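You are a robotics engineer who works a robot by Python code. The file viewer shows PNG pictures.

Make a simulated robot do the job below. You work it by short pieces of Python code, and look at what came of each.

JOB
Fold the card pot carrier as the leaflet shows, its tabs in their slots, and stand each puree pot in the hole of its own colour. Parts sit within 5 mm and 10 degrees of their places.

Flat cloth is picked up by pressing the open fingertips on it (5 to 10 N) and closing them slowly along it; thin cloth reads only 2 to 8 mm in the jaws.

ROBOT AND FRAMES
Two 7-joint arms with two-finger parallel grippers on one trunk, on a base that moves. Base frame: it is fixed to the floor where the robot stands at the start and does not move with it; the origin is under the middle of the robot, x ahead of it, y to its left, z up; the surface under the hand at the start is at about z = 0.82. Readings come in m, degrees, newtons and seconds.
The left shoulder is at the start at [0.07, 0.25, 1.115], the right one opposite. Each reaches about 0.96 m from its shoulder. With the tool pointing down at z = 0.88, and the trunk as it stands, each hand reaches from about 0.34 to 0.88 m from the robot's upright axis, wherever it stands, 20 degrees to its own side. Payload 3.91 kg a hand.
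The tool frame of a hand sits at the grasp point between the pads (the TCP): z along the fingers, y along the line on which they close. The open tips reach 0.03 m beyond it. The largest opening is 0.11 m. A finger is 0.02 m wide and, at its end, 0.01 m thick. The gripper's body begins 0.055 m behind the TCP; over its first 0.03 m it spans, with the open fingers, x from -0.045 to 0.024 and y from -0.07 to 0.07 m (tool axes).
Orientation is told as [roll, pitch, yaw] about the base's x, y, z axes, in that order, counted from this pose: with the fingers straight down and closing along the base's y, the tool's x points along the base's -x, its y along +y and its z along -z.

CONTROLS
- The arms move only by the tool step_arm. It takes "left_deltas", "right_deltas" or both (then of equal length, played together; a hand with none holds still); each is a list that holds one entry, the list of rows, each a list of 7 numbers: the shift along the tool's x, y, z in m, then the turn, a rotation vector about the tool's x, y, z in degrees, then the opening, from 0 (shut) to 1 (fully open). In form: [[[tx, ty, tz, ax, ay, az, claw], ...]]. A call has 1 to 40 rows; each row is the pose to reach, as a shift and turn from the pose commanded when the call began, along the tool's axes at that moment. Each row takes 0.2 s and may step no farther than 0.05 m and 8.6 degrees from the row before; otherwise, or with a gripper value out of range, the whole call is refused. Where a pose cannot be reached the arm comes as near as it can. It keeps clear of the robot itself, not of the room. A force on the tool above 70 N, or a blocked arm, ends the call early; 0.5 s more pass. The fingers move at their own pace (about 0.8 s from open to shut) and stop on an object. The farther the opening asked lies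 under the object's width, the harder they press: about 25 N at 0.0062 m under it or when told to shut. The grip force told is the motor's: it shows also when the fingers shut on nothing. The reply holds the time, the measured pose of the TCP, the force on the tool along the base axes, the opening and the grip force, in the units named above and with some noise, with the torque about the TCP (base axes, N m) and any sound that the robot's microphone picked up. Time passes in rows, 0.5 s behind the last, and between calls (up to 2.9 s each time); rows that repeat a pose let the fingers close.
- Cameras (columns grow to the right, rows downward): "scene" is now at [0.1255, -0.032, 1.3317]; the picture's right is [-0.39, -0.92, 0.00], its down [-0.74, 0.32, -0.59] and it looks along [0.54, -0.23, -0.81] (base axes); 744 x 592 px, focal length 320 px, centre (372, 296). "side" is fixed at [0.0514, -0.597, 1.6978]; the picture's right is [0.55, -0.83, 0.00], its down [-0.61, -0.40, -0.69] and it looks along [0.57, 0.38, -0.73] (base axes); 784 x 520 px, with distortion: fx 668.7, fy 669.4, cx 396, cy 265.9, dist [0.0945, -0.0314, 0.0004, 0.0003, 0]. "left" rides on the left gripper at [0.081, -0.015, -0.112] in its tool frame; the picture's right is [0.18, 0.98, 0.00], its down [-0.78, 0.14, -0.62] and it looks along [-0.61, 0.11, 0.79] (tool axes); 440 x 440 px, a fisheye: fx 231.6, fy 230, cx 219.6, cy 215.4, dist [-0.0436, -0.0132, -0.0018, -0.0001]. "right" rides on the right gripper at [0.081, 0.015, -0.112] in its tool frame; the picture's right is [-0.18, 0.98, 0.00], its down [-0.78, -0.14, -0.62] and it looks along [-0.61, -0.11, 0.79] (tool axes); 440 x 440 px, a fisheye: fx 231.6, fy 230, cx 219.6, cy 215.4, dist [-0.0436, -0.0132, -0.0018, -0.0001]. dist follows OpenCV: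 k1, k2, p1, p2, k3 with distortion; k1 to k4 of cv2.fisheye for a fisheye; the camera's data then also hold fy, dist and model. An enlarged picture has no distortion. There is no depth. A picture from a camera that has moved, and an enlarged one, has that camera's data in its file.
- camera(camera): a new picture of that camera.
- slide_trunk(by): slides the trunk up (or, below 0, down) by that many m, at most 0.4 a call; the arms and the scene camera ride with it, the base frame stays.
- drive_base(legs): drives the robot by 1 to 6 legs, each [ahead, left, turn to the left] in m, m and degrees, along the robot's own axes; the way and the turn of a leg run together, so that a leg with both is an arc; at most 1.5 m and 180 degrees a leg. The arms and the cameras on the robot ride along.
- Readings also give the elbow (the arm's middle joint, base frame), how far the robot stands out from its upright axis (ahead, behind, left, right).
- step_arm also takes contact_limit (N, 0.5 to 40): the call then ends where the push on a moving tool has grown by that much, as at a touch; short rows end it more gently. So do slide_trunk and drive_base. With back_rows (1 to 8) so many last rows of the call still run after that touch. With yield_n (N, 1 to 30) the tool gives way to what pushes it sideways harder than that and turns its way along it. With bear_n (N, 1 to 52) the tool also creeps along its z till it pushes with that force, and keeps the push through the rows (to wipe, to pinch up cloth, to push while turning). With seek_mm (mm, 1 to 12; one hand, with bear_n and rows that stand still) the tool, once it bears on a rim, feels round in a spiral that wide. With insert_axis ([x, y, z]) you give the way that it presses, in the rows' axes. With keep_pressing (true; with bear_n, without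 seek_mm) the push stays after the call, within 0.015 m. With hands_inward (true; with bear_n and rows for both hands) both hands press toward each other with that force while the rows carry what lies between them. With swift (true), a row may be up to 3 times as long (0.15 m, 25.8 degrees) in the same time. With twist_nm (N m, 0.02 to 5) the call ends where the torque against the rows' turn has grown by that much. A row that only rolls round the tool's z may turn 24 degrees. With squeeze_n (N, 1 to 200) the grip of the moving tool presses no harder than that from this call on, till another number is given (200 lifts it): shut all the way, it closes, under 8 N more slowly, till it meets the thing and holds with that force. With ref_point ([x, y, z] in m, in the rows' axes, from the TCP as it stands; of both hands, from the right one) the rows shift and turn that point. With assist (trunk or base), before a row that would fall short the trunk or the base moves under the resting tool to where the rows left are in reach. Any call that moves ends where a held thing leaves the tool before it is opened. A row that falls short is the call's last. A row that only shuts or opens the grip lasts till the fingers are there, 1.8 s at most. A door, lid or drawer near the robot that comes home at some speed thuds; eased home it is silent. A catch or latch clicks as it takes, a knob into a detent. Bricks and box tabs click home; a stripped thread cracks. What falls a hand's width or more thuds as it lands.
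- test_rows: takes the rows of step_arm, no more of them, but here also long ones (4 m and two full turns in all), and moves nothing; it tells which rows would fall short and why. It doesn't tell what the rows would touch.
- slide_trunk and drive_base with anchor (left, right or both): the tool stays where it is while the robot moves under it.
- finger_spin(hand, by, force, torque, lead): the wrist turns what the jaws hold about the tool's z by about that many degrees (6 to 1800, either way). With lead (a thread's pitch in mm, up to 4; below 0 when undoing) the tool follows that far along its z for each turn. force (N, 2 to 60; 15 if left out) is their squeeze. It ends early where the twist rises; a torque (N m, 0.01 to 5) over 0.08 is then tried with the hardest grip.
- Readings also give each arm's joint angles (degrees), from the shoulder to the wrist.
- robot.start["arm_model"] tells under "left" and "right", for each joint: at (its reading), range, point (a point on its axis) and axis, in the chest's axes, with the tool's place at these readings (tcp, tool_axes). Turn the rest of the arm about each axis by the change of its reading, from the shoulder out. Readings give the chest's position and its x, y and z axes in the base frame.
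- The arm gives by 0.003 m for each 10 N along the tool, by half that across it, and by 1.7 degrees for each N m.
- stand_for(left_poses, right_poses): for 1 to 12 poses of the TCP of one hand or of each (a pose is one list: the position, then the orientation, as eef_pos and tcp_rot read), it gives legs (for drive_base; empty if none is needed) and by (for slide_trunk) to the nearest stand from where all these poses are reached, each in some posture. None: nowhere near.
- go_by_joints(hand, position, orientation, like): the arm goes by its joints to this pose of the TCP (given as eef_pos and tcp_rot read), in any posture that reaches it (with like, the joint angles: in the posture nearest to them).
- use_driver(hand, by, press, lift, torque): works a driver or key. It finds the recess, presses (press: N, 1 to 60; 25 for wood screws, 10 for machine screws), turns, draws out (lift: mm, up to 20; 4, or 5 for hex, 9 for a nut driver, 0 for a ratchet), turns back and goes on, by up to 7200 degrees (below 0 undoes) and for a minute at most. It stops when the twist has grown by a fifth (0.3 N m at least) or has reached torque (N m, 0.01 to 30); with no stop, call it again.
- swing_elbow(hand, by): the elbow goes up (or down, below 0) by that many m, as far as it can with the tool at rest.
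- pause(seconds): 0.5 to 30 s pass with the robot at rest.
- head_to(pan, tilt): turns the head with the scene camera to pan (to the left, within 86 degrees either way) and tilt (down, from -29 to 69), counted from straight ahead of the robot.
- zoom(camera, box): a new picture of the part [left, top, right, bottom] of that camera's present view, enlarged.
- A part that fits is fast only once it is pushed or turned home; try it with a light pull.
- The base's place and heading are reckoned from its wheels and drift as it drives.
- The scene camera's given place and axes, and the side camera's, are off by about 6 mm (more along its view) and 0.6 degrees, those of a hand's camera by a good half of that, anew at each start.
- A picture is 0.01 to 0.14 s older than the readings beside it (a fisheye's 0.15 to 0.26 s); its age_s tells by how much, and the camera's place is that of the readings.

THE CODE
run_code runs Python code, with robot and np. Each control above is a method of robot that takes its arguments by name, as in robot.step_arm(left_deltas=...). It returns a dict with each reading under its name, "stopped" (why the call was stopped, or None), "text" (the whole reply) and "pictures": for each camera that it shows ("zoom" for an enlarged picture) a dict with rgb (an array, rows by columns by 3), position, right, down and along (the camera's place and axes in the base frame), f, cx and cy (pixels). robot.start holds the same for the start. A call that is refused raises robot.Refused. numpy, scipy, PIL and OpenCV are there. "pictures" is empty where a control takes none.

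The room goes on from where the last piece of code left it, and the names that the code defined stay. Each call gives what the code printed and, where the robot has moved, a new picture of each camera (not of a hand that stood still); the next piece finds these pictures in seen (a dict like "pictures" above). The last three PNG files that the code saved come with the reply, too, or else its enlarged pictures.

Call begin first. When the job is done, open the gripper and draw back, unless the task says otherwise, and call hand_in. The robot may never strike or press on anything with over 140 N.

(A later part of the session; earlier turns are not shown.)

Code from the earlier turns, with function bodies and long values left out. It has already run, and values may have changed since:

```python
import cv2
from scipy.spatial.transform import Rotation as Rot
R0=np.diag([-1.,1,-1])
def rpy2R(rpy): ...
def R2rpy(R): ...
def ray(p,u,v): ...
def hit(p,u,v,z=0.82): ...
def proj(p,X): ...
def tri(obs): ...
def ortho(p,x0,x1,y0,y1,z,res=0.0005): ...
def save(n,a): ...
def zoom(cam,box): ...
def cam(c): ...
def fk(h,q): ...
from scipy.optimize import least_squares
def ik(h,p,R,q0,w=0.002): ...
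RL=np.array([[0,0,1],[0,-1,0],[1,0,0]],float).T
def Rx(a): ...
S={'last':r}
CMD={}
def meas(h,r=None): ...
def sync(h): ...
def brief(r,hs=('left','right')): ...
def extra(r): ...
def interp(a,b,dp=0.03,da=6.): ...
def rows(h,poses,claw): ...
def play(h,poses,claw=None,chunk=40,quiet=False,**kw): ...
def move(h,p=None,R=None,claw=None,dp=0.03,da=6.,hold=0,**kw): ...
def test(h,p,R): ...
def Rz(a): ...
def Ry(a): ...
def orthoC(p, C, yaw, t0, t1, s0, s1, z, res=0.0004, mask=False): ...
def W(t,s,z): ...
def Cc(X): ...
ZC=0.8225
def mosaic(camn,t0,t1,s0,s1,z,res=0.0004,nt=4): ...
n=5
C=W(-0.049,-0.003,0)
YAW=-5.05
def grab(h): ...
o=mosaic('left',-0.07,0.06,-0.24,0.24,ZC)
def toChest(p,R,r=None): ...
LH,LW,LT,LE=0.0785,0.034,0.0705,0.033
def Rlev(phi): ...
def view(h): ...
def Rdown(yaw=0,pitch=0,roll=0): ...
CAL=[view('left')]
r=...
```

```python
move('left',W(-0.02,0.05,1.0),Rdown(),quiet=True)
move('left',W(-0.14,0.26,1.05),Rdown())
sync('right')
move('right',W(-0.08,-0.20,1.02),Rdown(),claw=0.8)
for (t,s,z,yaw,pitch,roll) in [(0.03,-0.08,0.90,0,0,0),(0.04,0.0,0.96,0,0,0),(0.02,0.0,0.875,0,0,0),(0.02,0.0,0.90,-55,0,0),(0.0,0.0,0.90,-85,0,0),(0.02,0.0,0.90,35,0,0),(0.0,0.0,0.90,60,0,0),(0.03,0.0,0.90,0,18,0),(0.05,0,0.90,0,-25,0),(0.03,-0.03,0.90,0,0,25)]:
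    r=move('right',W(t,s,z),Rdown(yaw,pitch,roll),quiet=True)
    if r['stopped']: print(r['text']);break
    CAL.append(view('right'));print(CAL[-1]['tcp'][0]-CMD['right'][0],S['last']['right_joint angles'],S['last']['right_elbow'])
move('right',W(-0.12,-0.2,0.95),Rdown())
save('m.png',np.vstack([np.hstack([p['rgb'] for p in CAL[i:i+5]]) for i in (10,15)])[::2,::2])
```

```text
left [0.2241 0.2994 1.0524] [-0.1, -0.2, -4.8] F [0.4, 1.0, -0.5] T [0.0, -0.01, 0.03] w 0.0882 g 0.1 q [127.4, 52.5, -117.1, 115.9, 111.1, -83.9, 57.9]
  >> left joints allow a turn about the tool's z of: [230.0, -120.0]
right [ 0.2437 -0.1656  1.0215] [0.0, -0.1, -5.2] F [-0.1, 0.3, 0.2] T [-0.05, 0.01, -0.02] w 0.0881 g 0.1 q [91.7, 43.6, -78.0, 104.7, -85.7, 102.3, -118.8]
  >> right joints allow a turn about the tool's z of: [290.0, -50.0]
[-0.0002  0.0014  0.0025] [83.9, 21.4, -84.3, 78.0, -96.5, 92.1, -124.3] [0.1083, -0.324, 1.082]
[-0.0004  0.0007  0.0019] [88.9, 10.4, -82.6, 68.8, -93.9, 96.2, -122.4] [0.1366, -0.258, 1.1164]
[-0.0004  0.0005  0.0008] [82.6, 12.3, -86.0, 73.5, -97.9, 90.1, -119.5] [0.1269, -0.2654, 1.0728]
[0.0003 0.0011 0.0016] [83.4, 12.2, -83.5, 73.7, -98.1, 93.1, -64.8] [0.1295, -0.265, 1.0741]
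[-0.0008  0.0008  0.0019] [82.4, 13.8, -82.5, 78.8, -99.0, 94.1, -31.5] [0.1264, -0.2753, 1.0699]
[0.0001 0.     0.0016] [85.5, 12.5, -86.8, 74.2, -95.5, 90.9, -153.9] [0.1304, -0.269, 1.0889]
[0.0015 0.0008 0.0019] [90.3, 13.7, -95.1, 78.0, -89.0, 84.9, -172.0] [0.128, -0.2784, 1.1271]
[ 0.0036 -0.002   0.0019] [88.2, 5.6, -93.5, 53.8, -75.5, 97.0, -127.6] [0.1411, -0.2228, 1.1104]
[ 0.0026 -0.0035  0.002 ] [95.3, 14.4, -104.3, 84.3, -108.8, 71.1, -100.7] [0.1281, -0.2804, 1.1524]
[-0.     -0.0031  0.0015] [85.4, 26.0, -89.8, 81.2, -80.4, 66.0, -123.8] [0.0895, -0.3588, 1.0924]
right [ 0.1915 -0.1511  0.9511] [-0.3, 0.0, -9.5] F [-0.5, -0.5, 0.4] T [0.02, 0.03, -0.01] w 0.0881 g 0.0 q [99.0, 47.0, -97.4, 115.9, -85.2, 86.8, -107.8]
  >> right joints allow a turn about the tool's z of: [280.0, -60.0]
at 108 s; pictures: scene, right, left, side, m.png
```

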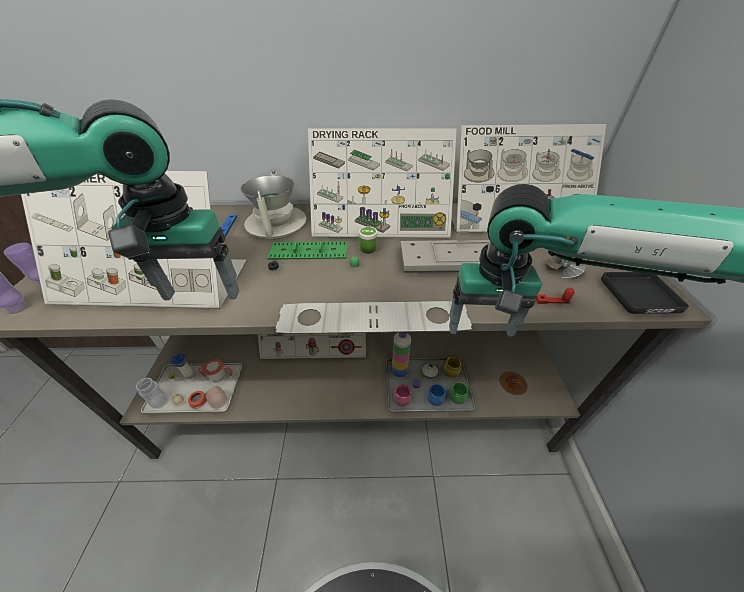

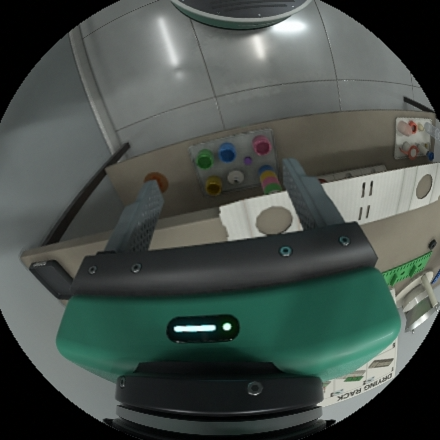

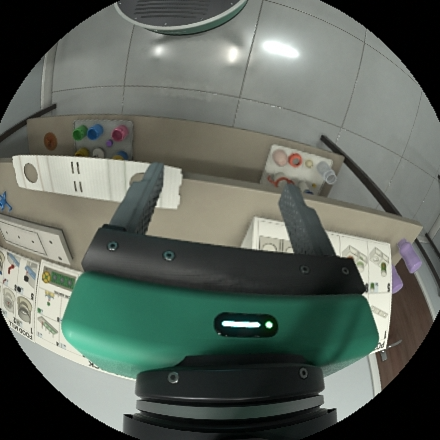

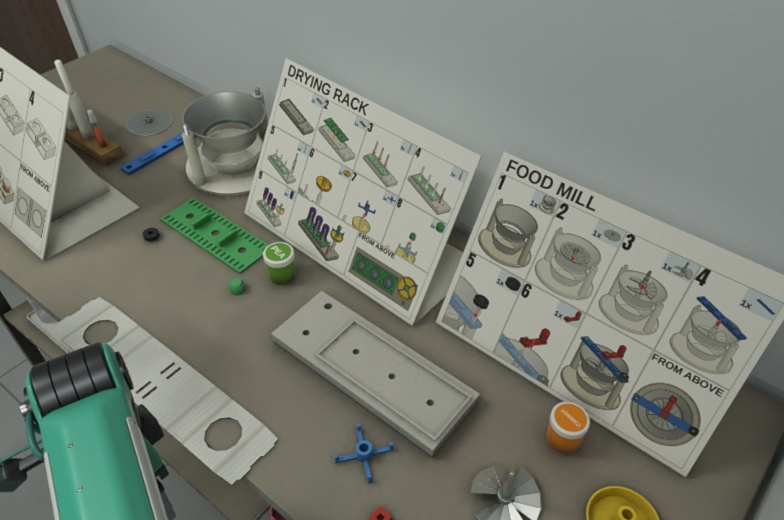

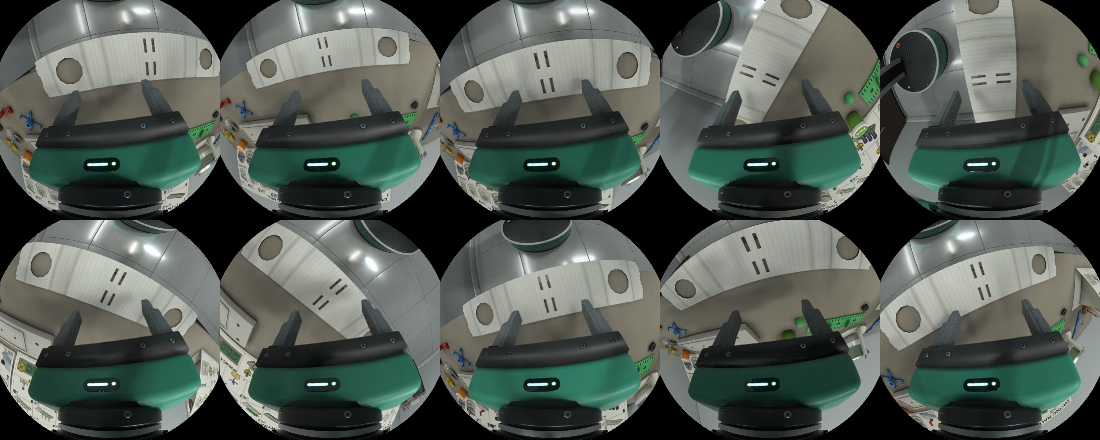

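```python
sync('right');sync('left')
from scipy.ndimage import map_coordinates,gaussian_filter
DC={'left':np.zeros(6),'right':np.zeros(6)}
def corr(p,d=None,h=None):
    h=h or p['hand']; d=DC[h] if d is None else d
    A=np.stack([p['right'],p['down'],p['along']],1);A=Rot.from_matrix(A).as_matrix()
    q=dict(p);q['position']=np.array(p['position'])+A@d[:3];B=A@Rot.from_rotvec(d[3:]).as_matrix()
    q['right'],q['down'],q['along']=B.T;return q
# geometry: half width, slot inner s, slot outer s, slot t0,t1, hole s, hole apothem, end s, tab s
G0=np.array([0.0465,0.005,0.0098,0.009,0.035,0.148,0.026,0.2165,0.220])
def edges(G):
    E=[]  # t,s,nt,ns
    hw,si,so,t0,t1,hs,ha,es,ts=G
    for sg in (1,-1):
        for s in np.linspace(-0.175,0.175,50): E.append((sg*hw,s,sg,0))
        for tg in (1,-1):
            for f in np.linspace(.15,.85,8):
                t=tg*(t0+(t1-t0)*f);E.append((t,sg*si,0,sg));E.append((t,sg*so,0,-sg))
            E.append((tg*t0,sg*(si+so)/2,tg,0));E.append((tg*t1,sg*(si+so)/2,-tg,0))
            for t in np.linspace(0.015,0.029,5): E.append((tg*t,sg*ts,0,sg))
        for t in np.linspace(-0.007,0.007,5): E.append((t,sg*es,0,sg))
        for k in range(12):
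            a=np.radians(15+30*k);n=np.array([np.cos(a),np.sin(a)]);tt=np.array([-n[1],n[0]])
            for d in (-0.003,0.003):
                X=n*ha+tt*d;E.append((X[0],sg*hs+X[1],-n[0],-n[1]))
    return np.array(E)
def toW(ts,pose):
    return np.c_[ts,np.zeros(len(ts))]@Rz(pose[2]).T+np.array([pose[0],pose[1],pose[3]])
def norm_xy(p,uv):
    uv=np.asarray(uv,float)
    K=np.array([[p['f'],0,p['cx']],[0,p.get('fy',p['f']),p['cy']],[0,0,1]])
    if p.get('model')=='fisheye': return cv2.fisheye.undistortPoints(uv[None],K,np.array(p['dist'],float))[0]
    if p.get('model')=='radial': return cv2.undistortPoints(uv[None],K,np.array(p['dist'],float)).reshape(-1,2)
    return (uv-K[:2,2])/[K[0,0],K[1,1]]
def detect(p,pose,G,rng_=0.003):
    q=corr(p);E=edges(G);g=gaussian_filter(p['rgb'].astype(float).mean(2),0.5)
    ds=np.arange(-rng_,rng_+1e-9,0.0002)
    ts=(E[:,None,:2]+E[:,None,2:]*ds[None,:,None]).reshape(-1,2)
    uv=proj(q,toW(ts,pose)).reshape(len(E),len(ds),2)
    I=map_coordinates(g,[uv[...,1]-OFF,uv[...,0]-OFF],order=3)
    dI=np.gradient(I,axis=1);k=dI.argmin(1);idx=[];out=[]
    for i in range(len(E)):
        if k[i]<2 or k[i]>len(ds)-3: continue
        u=uv[i,k[i]]
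        if np.hypot(u[0]-220,u[1]-216)>215 or u[1]>(225 if 90<u[0]<380 else 235): continue
        pxs=np.linalg.norm(uv[i,1]-uv[i,0])
        if -dI[i,k[i]]/pxs<15 or I[i,:k[i]].max()<120: continue
        idx.append(i);out.append(u)
    return np.array(idx),norm_xy(p,np.array(out)),np.array(out)
OFF=0.0
pose=np.array([C[0],C[1],YAW,ZC]);G=G0.copy()
DC['left'][:3]=[0,0.002,-0.003]
def resid(x,obs,each=False):
    pose=x[:4];G=x[4:13];d={'left':x[13:19],'right':x[19:25]};E=edges(G);out=[]
    for p,(idx,xy,_) in zip(CAL,obs):
        q=corr(p,d[p['hand']]);D=np.c_[xy,np.ones(len(xy))]@np.stack([q['right'],q['down'],q['along']])
        X=q['position']+D*((pose[3]-q['position'][2])/D[:,2])[:,None]
        ts=((X-np.array([pose[0],pose[1],0]))@Rz(pose[2]))[:,:2]
        out.append(((ts-E[idx,:2])*E[idx,2:]).sum(1)*1000)
    if each: return out
    return np.concatenate(out+[[(pose[3]-0.8225)*1000*3]])
for rg in (0.008,0.005,0.003,0.002):
    obs=[detect(p,pose,G,rg) for p in CAL]
    x=np.r_[pose,G,DC['left'],DC['right']]
    s=least_squares(resid,x,args=(obs,),loss='soft_l1',f_scale=0.5,x_scale=np.r_[[.001,.001,.3,.001],[.001]*9,([.001]*3+[.005]*3)*2])
    pose=s.x[:4];G=s.x[4:13];DC={'left':s.x[13:19],'right':s.x[19:25]}
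    print(rg,len(s.fun),np.median(np.abs(s.fun)),pose,G*1000,DC['left']*1000,DC['right']*1000)
print([round(float(np.median(np.abs(e))),2) for e in resid(s.x,obs,True)])
ims=[]
for i in (0,3,7,12,14):
    im=cv2.resize(CAL[i]['rgb'][:260],None,fx=1.5,fy=1.5)
    for u in proj(corr(CAL[i]),toW(edges(G)[:,:2],pose)): cv2.circle(im,(int(u[0]*1.5+.75),int(u[1]*1.5+.75)),1,(255,0,0),-1)
    ims.append(im)
save('m.png',np.vstack([np.hstack(ims[:2]),np.hstack(ims[3:])]))
```

```text
0.008 3882 0.3900910364846607 [ 0.3424  0.0235 -4.9393  0.8252] [ 45.6103   4.9752   9.4922   9.0352  34.6346 144.9877  25.764  211.7257 214.7193] [-2.893   2.0332 -4.7794 -3.4734  0.2538  0.5884] [ 1.4175  5.567   2.6575 14.2043 -3.9231 -1.4729]
0.005 3940 0.39908616582309864 [ 0.3424  0.0234 -4.9391  0.8251] [ 45.6115   4.9779   9.49     9.025   34.5539 144.9727  25.775  211.6992 214.7347] [-2.8661  2.029  -4.7644 -3.3534  0.2441  0.4613] [ 1.4003  5.4943  2.6581 13.9959 -3.9766 -1.3141]
0.003 3918 0.3977098984255488 [ 0.3424  0.0234 -4.9364  0.8251] [ 45.6157   4.9608   9.5028   9.0289  34.5568 145.003   25.7794 211.7297 214.7649] [-2.8765  2.0919 -4.7622 -3.1155  0.2891  0.4533] [ 1.4048  5.5077  2.6412 13.9646 -3.9488 -1.3827]
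0.002 3870 0.38556161323143523 [ 0.3424  0.0235 -4.981   0.8253] [ 45.5998   4.9613   9.4992   9.0278  34.5466 145.0494  25.7954 211.809  214.8112] [-2.8612  2.256  -4.8862 -2.7469 -0.0216  1.033 ] [ 1.7576  6.608   2.9885 19.7464 -5.6008 -1.5435]
[0.2, 0.21, 0.39, 0.36, 0.21, 0.57, 0.76, 0.29, 0.24, 0.62, 0.36, 0.61, 0.48, 0.2, 0.52, 0.22, 0.48, 0.38, 0.2, 0.49]
at 108 s; pictures: m.png
```

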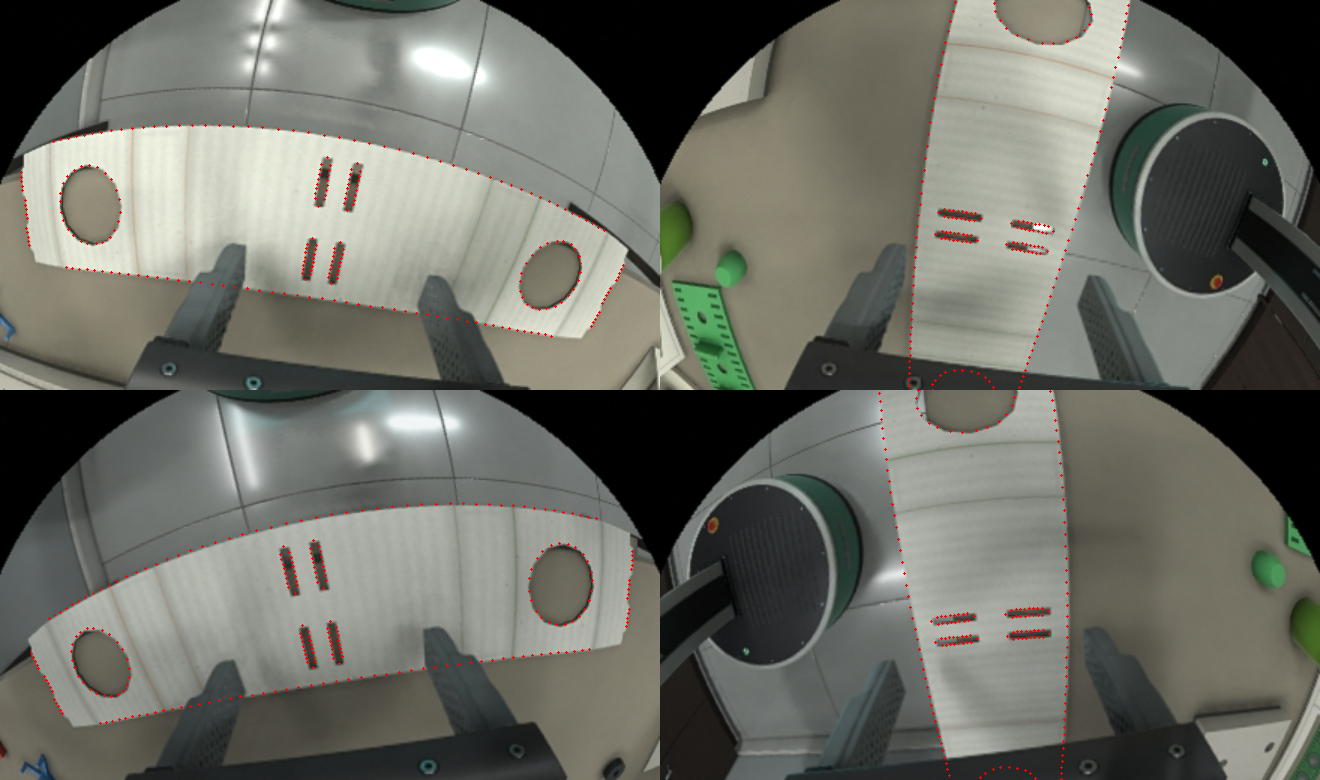

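```python
from scipy.sparse import lil_matrix
NV=len(CAL);PV=np.zeros((NV,6))
DC={'left':np.array([-2.87,2.03,-4.76,-3.3,0.25,0.46])/1000,'right':np.array([1.4,5.5,2.66,14,-4,-1.3])/1000}
def resid2(x,obs):
    pose=x[:4];G=x[4:13];d={'left':x[13:19],'right':x[19:25]};E=edges(G);out=[];pv=x[25:].reshape(-1,6)
    for i,(p,(idx,xy,_)) in enumerate(zip(CAL,obs)):
        q=corr(p,d[p['hand']]+pv[i]);D=np.c_[xy,np.ones(len(xy))]@np.stack([q['right'],q['down'],q['along']])
        X=q['position']+D*((pose[3]-q['position'][2])/D[:,2])[:,None]
        ts=((X-np.array([pose[0],pose[1],0]))@Rz(pose[2]))[:,:2]
        e=((ts-E[idx,:2])*E[idx,2:]).sum(1)*1000/0.4
        out.append(np.sign(e)*np.sqrt(2*(np.sqrt(1+e*e)-1)))
    sg=np.r_[[0.0035]*3,[0.006]*3]
    return np.concatenate(out+[[(pose[3]-0.8225)/0.002],x[13:19]/sg,x[19:25]/sg,(pv/np.r_[[0.0007]*3,[0.003]*3]).ravel()])
for rg in (0.004,0.002):
    obs=[]
    for i,p in enumerate(CAL):
        sv=DC[p['hand']].copy();DC[p['hand']]=sv+PV[i];obs.append(detect(p,pose,G,rg));DC[p['hand']]=sv
    x=np.r_[pose,G,DC['left'],DC['right'],PV.ravel()]
    s=least_squares(resid2,x,args=(obs,),x_scale=np.r_[[.001,.001,.3,.001],[.001]*9,([.001]*3+[.005]*3)*(2+NV)],max_nfev=12)
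    pose=s.x[:4];G=s.x[4:13];DC={'left':s.x[13:19].copy(),'right':s.x[19:25].copy()};PV=s.x[25:].reshape(-1,6).copy()
    print(rg,np.median(np.abs(s.fun))*0.4,pose,G*1000,DC['left']*1000,DC['right']*1000)
print(PV.std(0)*1000)
C=np.array([pose[0],pose[1],0]);YAW=pose[2];ZV=pose[3]
oo=[orthoC(corr(CAL[i],DC[CAL[i]['hand']]+PV[i]),C,YAW,-0.06,0.06,-0.24,0.24,ZV) for i in (0,9,12)]
save('o.png',np.vstack(oo))
for o in oo:
    f=o[60:85].astype(float).mean(0);pr=f[:,2]-gaussian_filter(f[:,2],6)
    print([round((0.24-0.0004*(int((0.24-s0)/0.0004)-12+pr[int((0.24-s0)/0.0004)-12:int((0.24-s0)/0.0004)+13].argmin()))*1000,1) for s0 in (.179,.11,.077,-.077,-.11,-.179)])
```

```text
0.004 0.11403910853443192 [ 0.343   0.0234 -4.985   0.8261] [ 44.8542   4.8961   9.3296   8.8961  33.9996 142.4027  25.3341 207.9097 210.8756] [-2.436   1.1294 -2.053  -6.1869 -1.1501  0.3512] [ 1.3487  3.1481  4.6583  3.3404 -3.5989  0.0874]
0.002 0.1460727817031123 [ 0.3429  0.0234 -4.9904  0.8258] [ 45.132    4.9144   9.4035   8.9494  34.224  143.2696  25.5002 209.1767 212.1516] [-2.5955  1.2623 -3.032  -6.2118 -0.8214  0.8014] [ 1.2957  3.3389  3.7214  3.3948 -3.6792  0.1828]
[0.4286 0.5525 0.5971 1.2771 1.2717 1.1269]
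[np.float64(177.2), np.float64(108.8), np.float64(78.8), np.float64(-76.0), np.float64(-108.8), np.float64(-177.6)]
[np.float64(177.2), np.float64(108.4), np.float64(75.6), np.float64(-76.0), np.float64(-109.2), np.float64(-177.2)]
[np.float64(177.2), np.float64(108.8), np.float64(76.0), np.float64(-76.0), np.float64(-108.8), np.float64(-177.6)]
at 108 s; pictures: o.png
```

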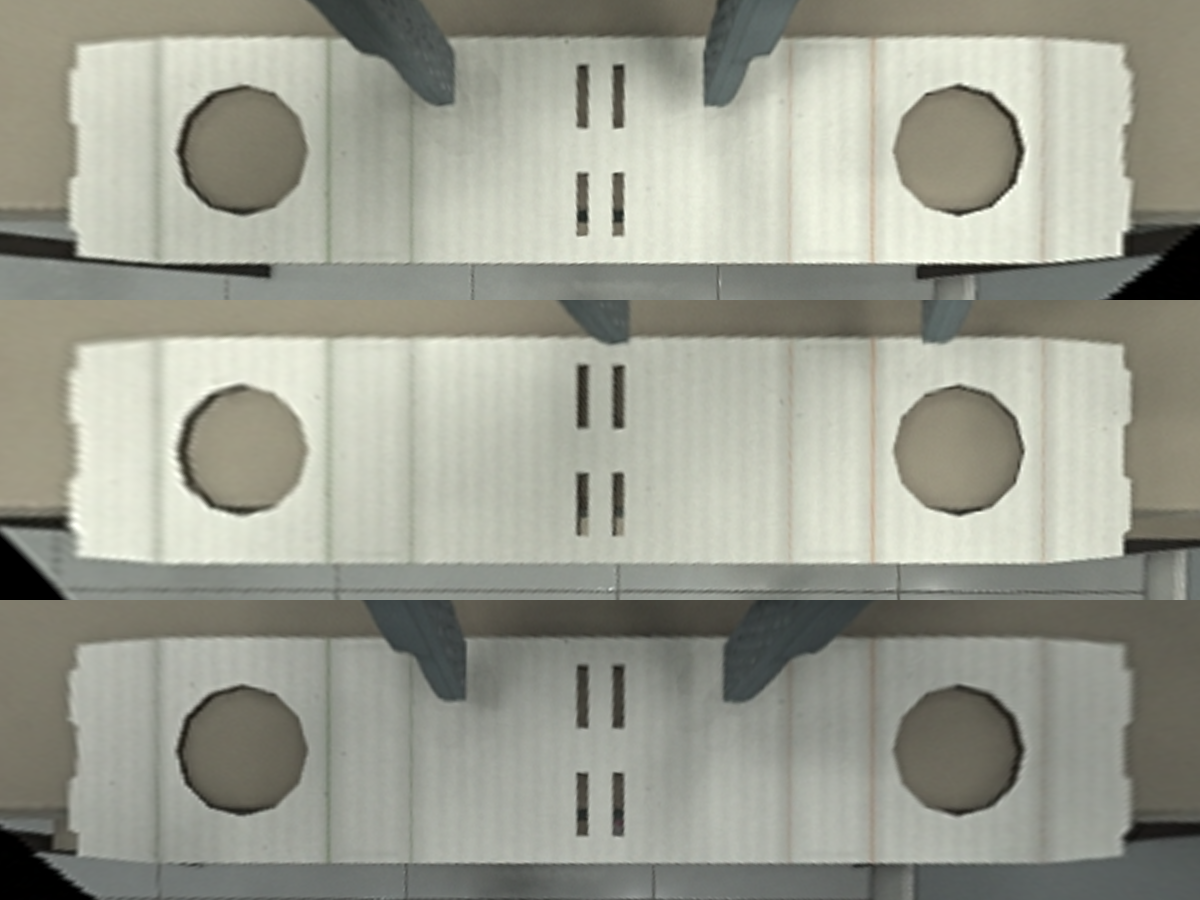

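```python
def resid2(x,obs):
    pose=x[:4];G=x[4:13];d={'left':x[13:19],'right':x[19:25]};E=edges(G);out=[];pv=x[25:].reshape(-1,6)
    Rzz=Rz(pose[2])
    for i,(p,(idx,xy,_)) in enumerate(zip(CAL,obs)):
        q=corr(p,d[p['hand']]+pv[i]);D=np.c_[xy,np.ones(len(xy))]@np.stack([q['right'],q['down'],q['along']]);D/=np.linalg.norm(D,axis=1)[:,None]
        X=toW(E[idx,:2],pose)-q['position'];Tn=np.c_[-E[idx,3],E[idx,2],np.zeros(len(idx))]@Rzz.T
        N=np.cross(X,Tn);N/=np.linalg.norm(N,axis=1)[:,None]
        e=(N*D).sum(1)*230/0.4
        out.append(np.sign(e)*np.sqrt(2*(np.sqrt(1+e*e)-1)))
    sg=np.r_[[0.0035]*3,[0.006]*3]
    return np.concatenate(out+[[(pose[3]-0.8225)/0.002],x[13:19]/sg,x[19:25]/sg,(pv/np.r_[[0.0007]*3,[0.003]*3]).ravel()])
x=np.r_[pose,G,DC['left'],DC['right'],PV.ravel()]
s=least_squares(resid2,x,args=(obs,),x_scale=np.r_[[.001,.001,.3,.001],[.001]*9,([.001]*3+[.005]*3)*(2+NV)],max_nfev=25)
Gold=G.copy()
pose=s.x[:4];G=s.x[4:13];DC={'left':s.x[13:19].copy(),'right':s.x[19:25].copy()};PV=s.x[25:].reshape(-1,6).copy()
print(np.median(np.abs(s.fun))*0.4,pose,G*1000,DC['left']*1000,DC['right']*1000)
cov=np.linalg.inv(s.jac.T@s.jac);print(np.sqrt(np.diag(cov))[:25]*1000)
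k=G[5]/Gold[5];print(k,np.array([76,108.8,177.3])*k)
C=np.array([pose[0],pose[1],0]);YAW=pose[2];ZV=pose[3]
```

```text
0.10917357697207695 [ 0.3426  0.0234 -4.9807  0.8248] [ 45.7422   4.9797   9.5338   9.0709  34.6971 145.1935  25.8512 211.9984 214.9975] [-2.7491  1.4173 -4.9632 -6.449  -0.5642  0.6935] [ 1.1638  3.5725  1.8913  3.1633 -3.3925  0.128 ]
[  0.2966   0.2864 141.3124   0.7946   0.2049   0.0269   0.0452   0.0595   0.1613   0.649    0.1174   0.9502   0.9624   0.3833   0.5527   0.898
   1.3725   1.7936   2.121    0.3815   0.559    0.8808   1.4162   1.7859   2.11  ]
1.0134286555428609 [ 77.0206 110.261  179.6809]
at 108 s; pictures: none, as the robot has not moved
```

```python
LH,LW,LT,LE,LTAB=0.0770,0.0333,0.0694,0.0323,0.003
def plan_q(h,p,R,q0):
    pc,Rc=toChest(p,R);return ik(h,pc,Rc,np.array(q0,float))
def chk(h,q1):
    q0=np.array(S['last'][h+'_joint angles']);A=np.array(S['last']['chest axes']).T;c=np.array(S['last']['chest position'])
    for k in np.linspace(0,1,7):
        p,R,pts=fk(h,q0+(q1-q0)*k);print(Cc(A@(p+R[:,2]*0.03)+c),Cc(A@pts[3]+c))
def gbj(h,p,R,like):
    r=robot.go_by_joints(hand=h,position=[float(v) for v in p],orientation=[float(v) for v in R2rpy(R)],like=[float(v) for v in like]);S['last']=r
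    brief(r,[h]);sync(h)
    if not r['stopped'] and np.linalg.norm(CMD[h][0]-p)<0.005: CMD[h]=(np.array(p),R)
    return r
pt=W(-0.15,-0.20,0.92);Rt=Rlev(270)
q,e=plan_q('right',pt,Rt,[0,22,-25,116,-47,-35,150]);print(q,e,R2rpy(Rt));chk('right',q)
```

```text
[ -5.0928  28.9392 -25.1147 138.1215 -36.7103 -49.0142 142.692 ] 0.0006185172112301703 [ 90.      -0.     -94.9807]
[-0.1382 -0.1848  0.9227] [-0.2985 -0.5172  1.1633]
[-0.1997 -0.0358  0.9042] [-0.2839 -0.502   1.0787]
[-0.2441  0.063   0.9591] [-0.2964 -0.4864  0.9897]
[-0.2336  0.0865  1.0378] [-0.3372 -0.4704  0.9053]
[-0.175   0.034   1.0751] [-0.4043 -0.4541  0.8348]
[-0.1173 -0.0728  1.0321] [-0.4927 -0.4376  0.7864]
[-0.12 -0.2   0.92] [-0.5949 -0.421   0.7666]
at 108 s; pictures: none, as the robot has not moved
```

```python
move('left',W(-0.18,0.38,1.08),Rdown())
r=gbj('right',pt,Rt,q)
print(r['right_elbow'],r['stands out'])
```

```text
left [0.1966 0.4163 1.0792] [-0.2, 0.3, -5.3] F [-0.8, 0.0, 0.1] T [0.01, -0.03, 0.01] w 0.0882 g 0.0 q [134.1, 70.0, -117.2, 117.8, 109.5, -96.4, 45.9]
  >> left joints allow a turn about the tool's z of: [220.0, -130.0]
right [ 0.1749 -0.1635  0.9201] [90.1, 0.1, -94.9] F [0.4, 0.6, 0.2] T [-0.03, -0.03, 0.02] w 0.0881 g 0.1 q [43.8, 56.7, -83.7, 138.2, 138.2, 80.4, 3.4]
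[-0.1214, -0.502, 0.9533] [0.529, 0.29, 0.7, 0.644]
at 116 s; pictures: scene, right, left, side
```

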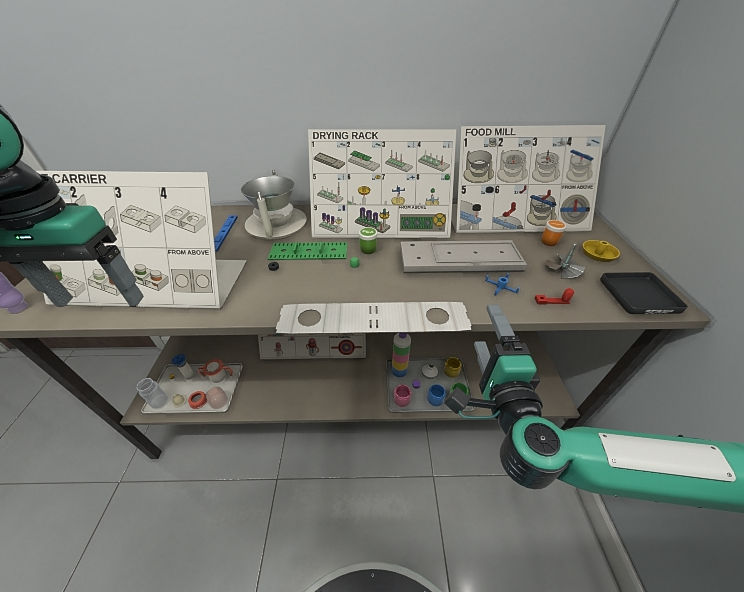

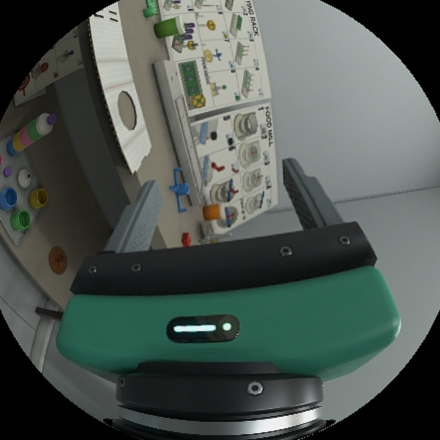

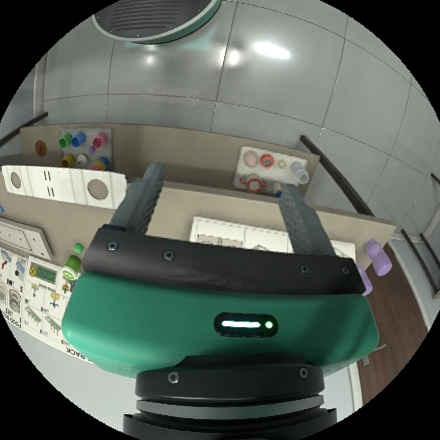

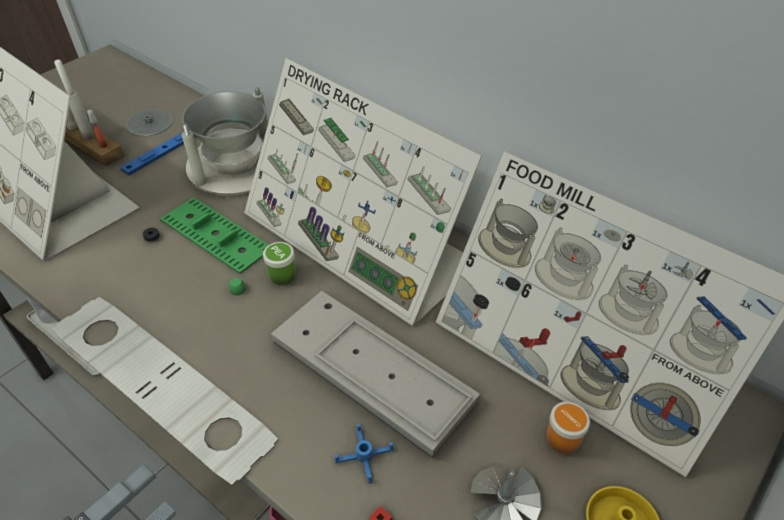

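```python
r=robot.slide_trunk(by=-0.15);S['last']=r;brief(r);sync('left');sync('right')
print(r['chest position'])
pt=W(-0.14,-0.20,0.83);Rt=Rlev(200)
q,e=plan_q('right',pt,Rt,[15,35,-40,125,-45,-55,80]);print(q,e);chk('right',q)
r=robot.head_to(pan=0,tilt=35)
```

```text
left [0.196  0.4173 0.9302] [-0.2, 0.3, -5.3] F [1.0, -0.5, -0.4] T [0.0, -0.01, -0.01] w 0.0882 g 0.1 q [135.6, 69.5, -119.2, 117.7, 109.9, -95.6, 45.7]
right [ 0.1755 -0.1629  0.7702] [90.2, 0.2, -94.9] F [0.2, -0.3, 0.3] T [-0.04, 0.0, 0.01] w 0.0881 g 0.0 q [44.4, 56.6, -84.4, 138.1, 138.2, 80.7, 3.6]
[-0.2987, 0.0934, 0.9731]
[ 12.1253  40.3225 -35.7258 141.5508 -29.9661 -64.696   79.4775] 0.00048096970692540226
[-0.125  -0.1995  0.7733] [-0.4195 -0.5609  0.8069]
[-0.1633 -0.1015  0.8783] [-0.4244 -0.5496  0.7823]
[-0.2407 -0.0279  0.9187] [-0.4331 -0.5378  0.758 ]
[-0.28    0.0184  0.8859] [-0.4455 -0.5256  0.7343]
[-0.2407  0.0179  0.829 ] [-0.4615 -0.513   0.7118]
[-0.1562 -0.0564  0.8049] [-0.4811 -0.5001  0.691 ]
[-0.11 -0.2   0.83] [-0.5039 -0.4869  0.6724]
at 119 s; pictures: scene, right, left, side
```

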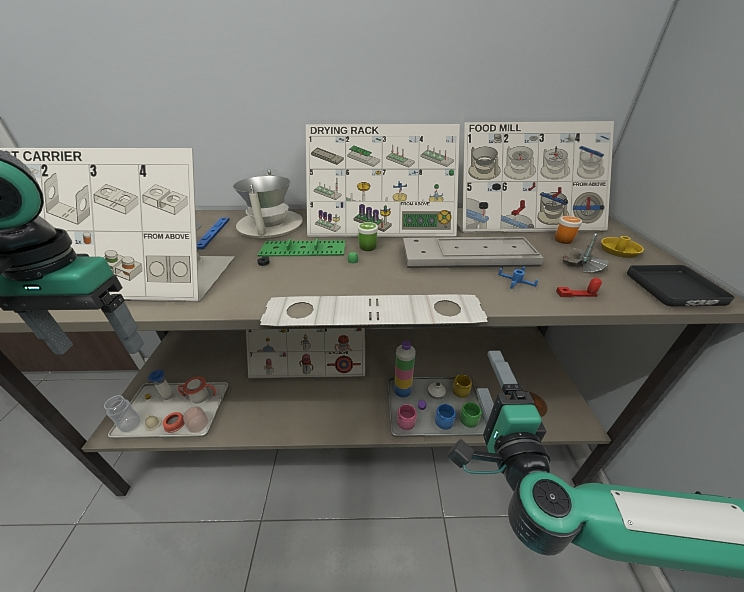

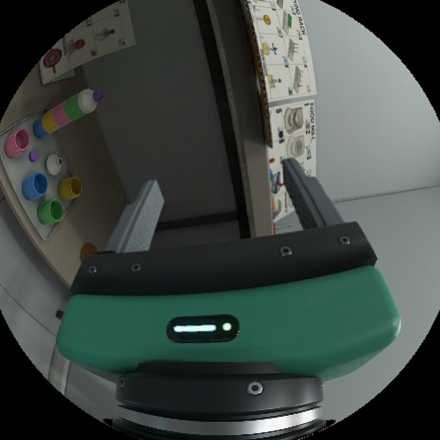

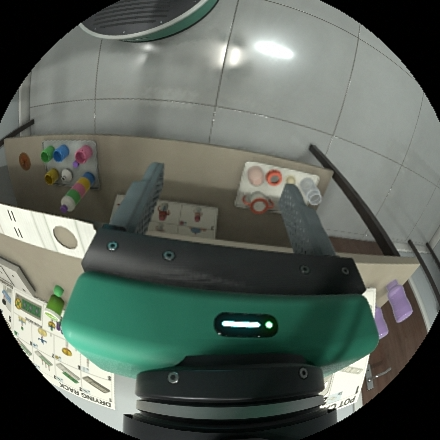

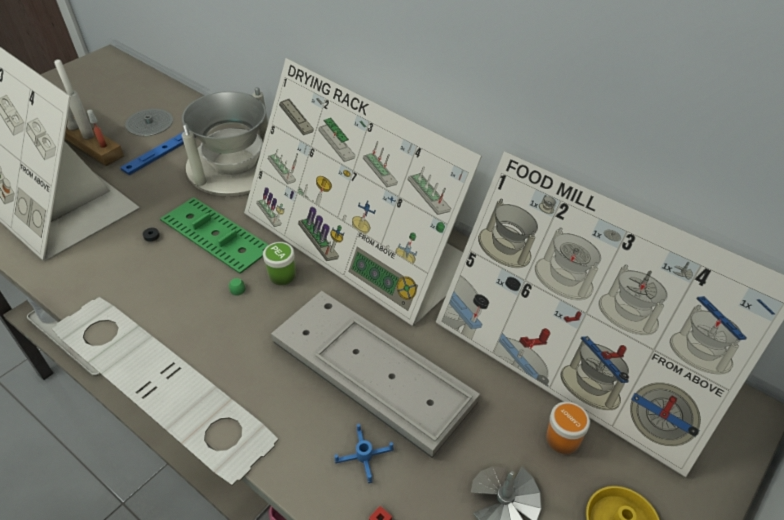

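```python
S['last']=r
pt=W(-0.13,-0.20,0.83);Rt=Rlev(200)
q,e=plan_q('right',pt,Rt,[15,35,-40,125,-45,-55,80])
r=gbj('right',pt,Rt,q)
print(r['right_elbow'],r['stands out'])
test('right',W(-0.11,-0.196,0.824),Rlev(270))
```

```text
right [ 0.1959 -0.1641  0.8292] [90.1, -69.8, -94.9] F [-0.5, -0.3, 0.7] T [-0.02, -0.01, 0.01] w 0.0881 g 0.0 q [53.1, 57.0, -81.7, 140.9, -30.4, -81.3, 109.4]
[-0.1008, -0.5046, 0.8377] [0.549, 0.29, 0.7, 0.646]
every row is in reach
at 124 s; pictures: scene, right, side
```

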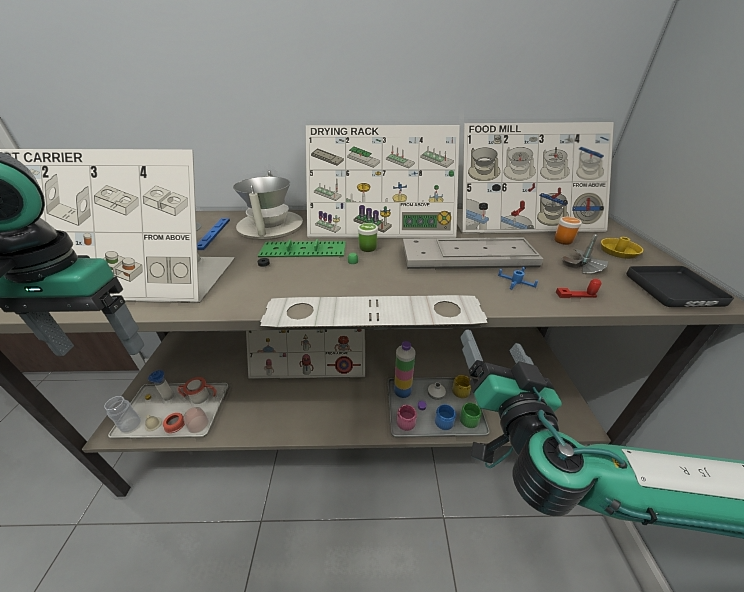

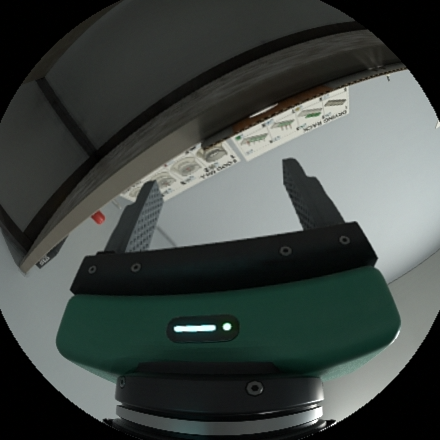

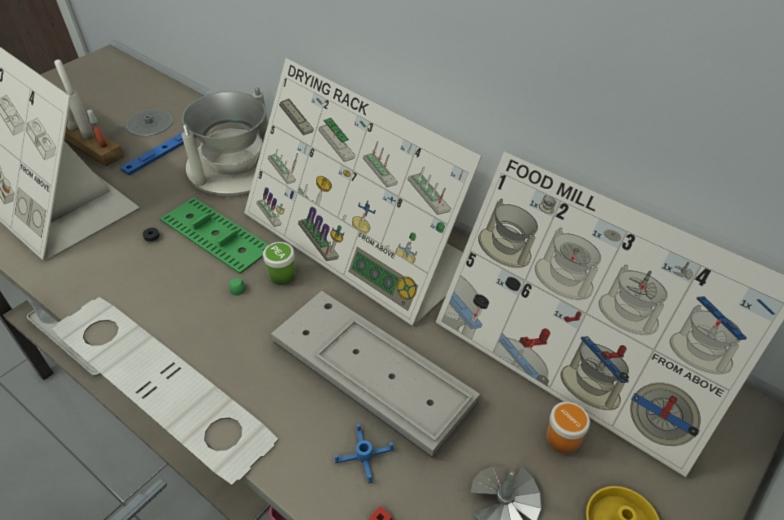

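```python
r=robot.swing_elbow(hand='right',by=-0.12);S['last']=r;brief(r,['right'])
r=move('right',W(-0.095,-0.102,0.824),Rlev(270),claw=0.25,hold=3)
def V(h):
    p=view(h);return corr(p)
def Z(h,box):
    p=dict(zoom(h,box));p['hand']=h
    return corr(p) if h in DC else p
def Zat(h,X,half=37):
    f=dict(cam(h));f['hand']=h
    if h in DC: f=corr(f)
    u,v=proj(f,X)[0];H,Wd=f['rgb'].shape[:2];hx=half*Wd/H
    u=min(max(u,hx),Wd-hx);v=min(max(v,half),H-half)
    return Z(h,[u-hx,v-half,u+hx,v+half])
def mark(p,pts,col=(255,0,0),sc=2,lines=None,base=None):
    im=cv2.resize(p['rgb'],None,fx=sc,fy=sc,interpolation=cv2.INTER_CUBIC) if base is None else base
    if pts is not None:
        for u in proj(p,pts):
            if np.abs(u).max()<1e4: cv2.circle(im,(int(round(u[0]*sc)),int(round(u[1]*sc))),2,col,-1)
    return im
p=Zat('right',W(-0.046,-0.09,0.824),50)
pts=[W(-0.0457,s,z) for s in (-0.03,-0.05,-LH,-LH-LW,-0.13) for z in (ZV,ZV-0.003)]
save('a.png',mark(p,pts))
```

```text
right [ 0.1938 -0.1637  0.8286] [89.9, -69.9, -94.7] F [0.5, 0.2, 0.2] T [-0.03, 0.03, 0.01] w 0.0881 g 0.0 q [24.6, 48.9, -49.6, 141.1, -30.7, -71.1, 91.2]
right [ 0.2387 -0.0706  0.8237] [89.8, 0.0, -95.0] F [-0.1, 0.4, -1.5] T [0.0, 0.04, 0.0] w 0.0275 g 0.0 q [15.6, 16.9, -39.2, 131.6, -36.7, -64.4, 135.1]
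  >> left_mean force: [0.2, 0.02, 0.08]
  >> right_mean force: [0.08, 0.19, 0.1]
  >> right joints allow a turn about the tool's z of: [70.0, -360.0]
at 129 s; pictures: scene, right, side, a.png
```

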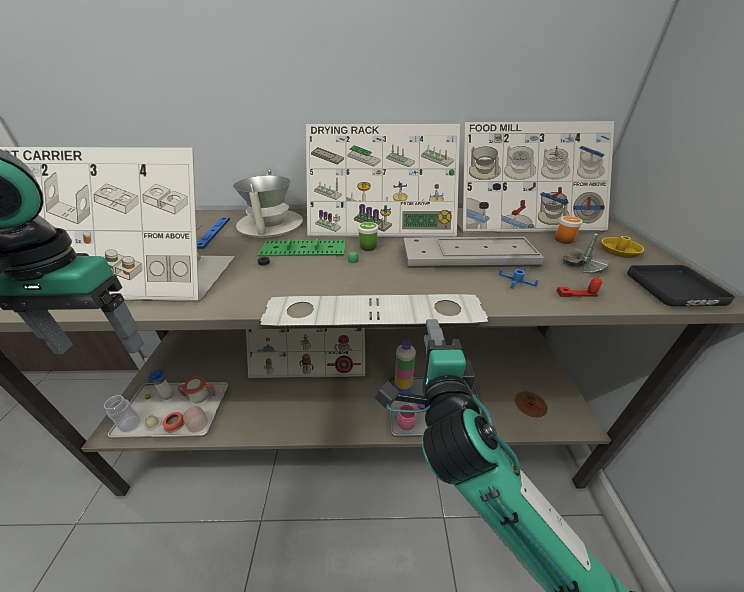

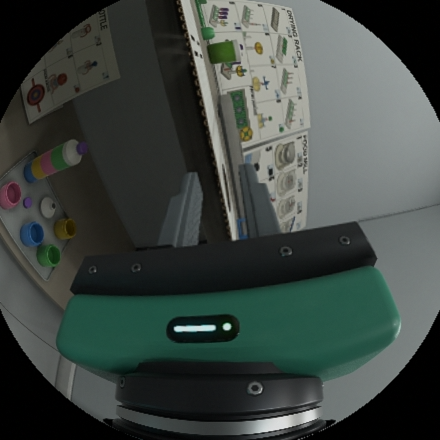

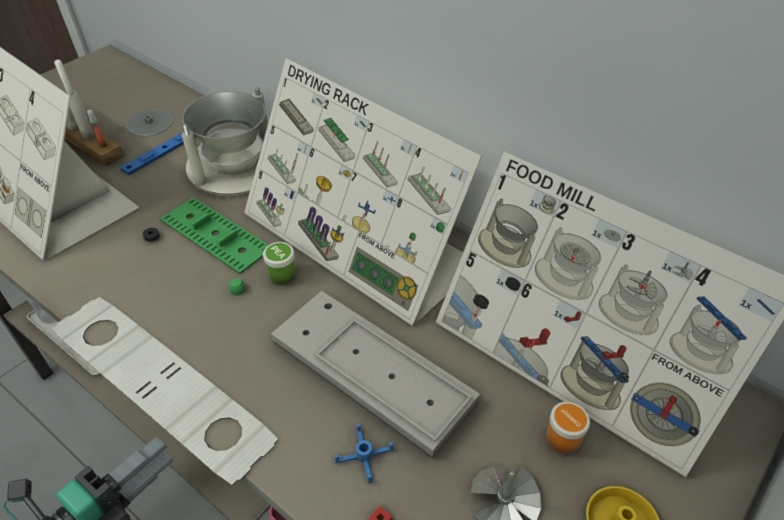

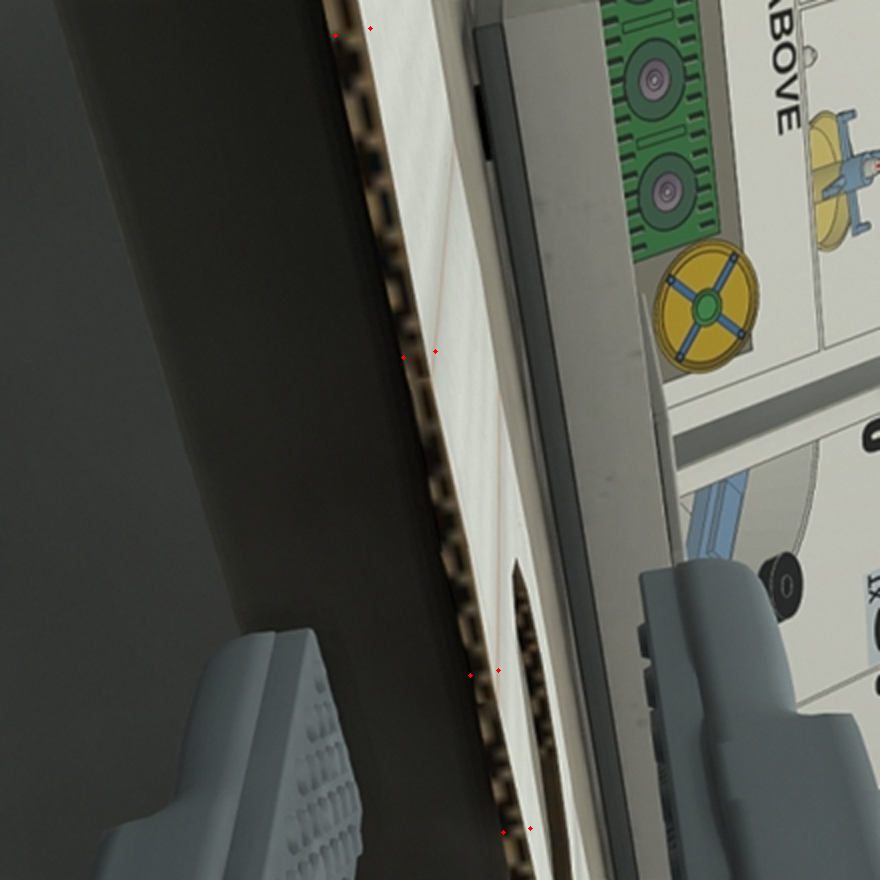

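```python
ZM=0.8227;LH,LW,LT,LE=0.0772,0.0332,0.070,0.0317
r=move('right',W(-0.059,-0.099,ZM+0.0003),dp=0.005,contact_limit=3,hold=1)
print(Cc(meas('right')[0]))
r=move('right',claw=0.0,hold=6,squeeze_n=10)
print(Cc(meas('right')[0]))
```

```text
right [ 0.2755 -0.0703  0.8223] [89.8, 0.0, -95.0] F [0.7, 0.0, 0.4] T [0.0, 0.01, -0.03] w 0.0275 g 0.0 q [18.8, 15.9, -38.0, 126.1, -34.8, -61.9, 135.9]
  >> right joints allow a turn about the tool's z of: [60.0, -360.0]
[-0.0588 -0.0991  0.8223]
right [ 0.2753 -0.0702  0.8222] [89.9, 0.0, -95.1] F [-0.1, 0.9, -0.2] T [-0.01, -0.02, -0.03] w 0.0023 g 10.9 q [18.7, 15.8, -37.9, 126.1, -35.0, -61.7, 135.9]
  >> left_mean force: [0.12, -0.08, -0.07]
  >> right_mean force: [0.15, 0.0, 0.02]
  >> right joints allow a turn about the tool's z of: [60.0, -360.0]
[-0.059  -0.0991  0.8222]
at 134 s; pictures: scene, right, side
```

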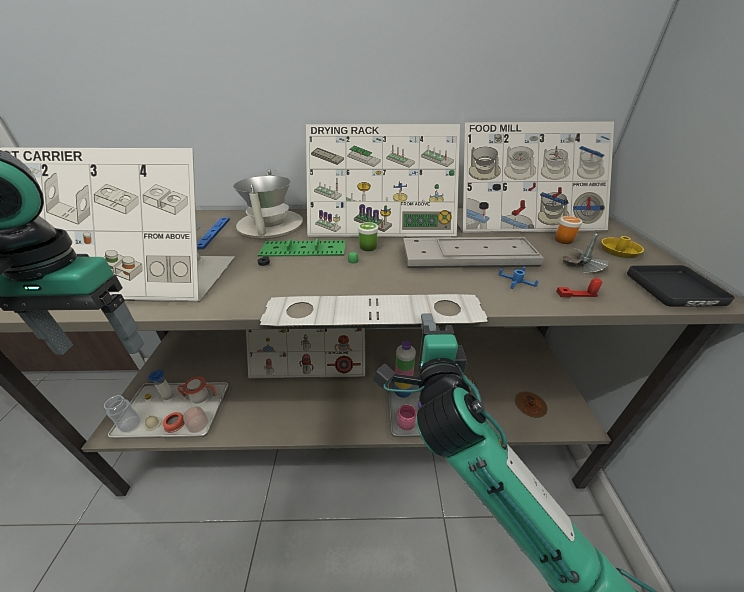

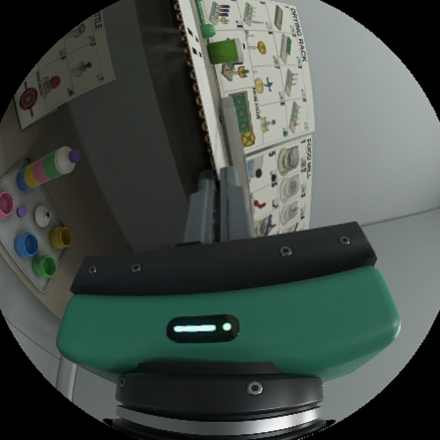

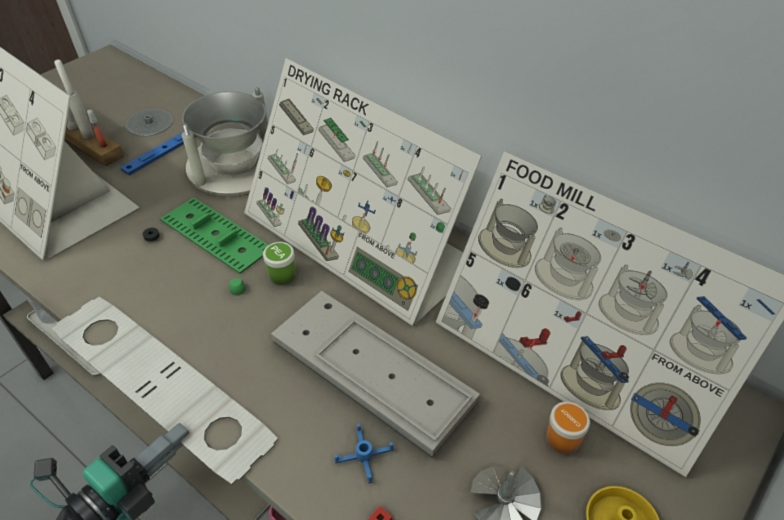

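```python
def wallpose(sg,a,rad,t=-0.059,dz=0.0008):
    return (W(t,sg*(LH+rad*np.cos(np.radians(a))),ZM+dz+rad*np.sin(np.radians(a))),Rlev(sg*(a-270)))
RAD=0.099-LH
r=play('right',[wallpose(-1,a,RAD) for a in list(np.arange(3,46,3))+[45]*4],contact_limit=8)
print(Cc(meas('right')[0]))
p=Zat('scene',W(0,-0.06,0.86),75);save('a.png',p['rgb'])
```

```text
right [ 0.2753 -0.0644  0.8401] [89.8, -45.2, -94.7] F [-0.1, -0.5, 0.4] T [0.08, -0.05, -0.02] w 0.0024 g 10.7 q [31.3, 24.8, -50.2, 126.8, -32.3, -72.5, 102.5]
  >> left_mean force: [-0.09, -0.27, 0.18]
  >> right_mean force: [-0.42, -0.09, 0.46]
  >> right joints allow a turn about the tool's z of: [110.0, -360.0]
[-0.0595 -0.0933  0.8401]
at 138 s; pictures: scene, right, side, a.png
```

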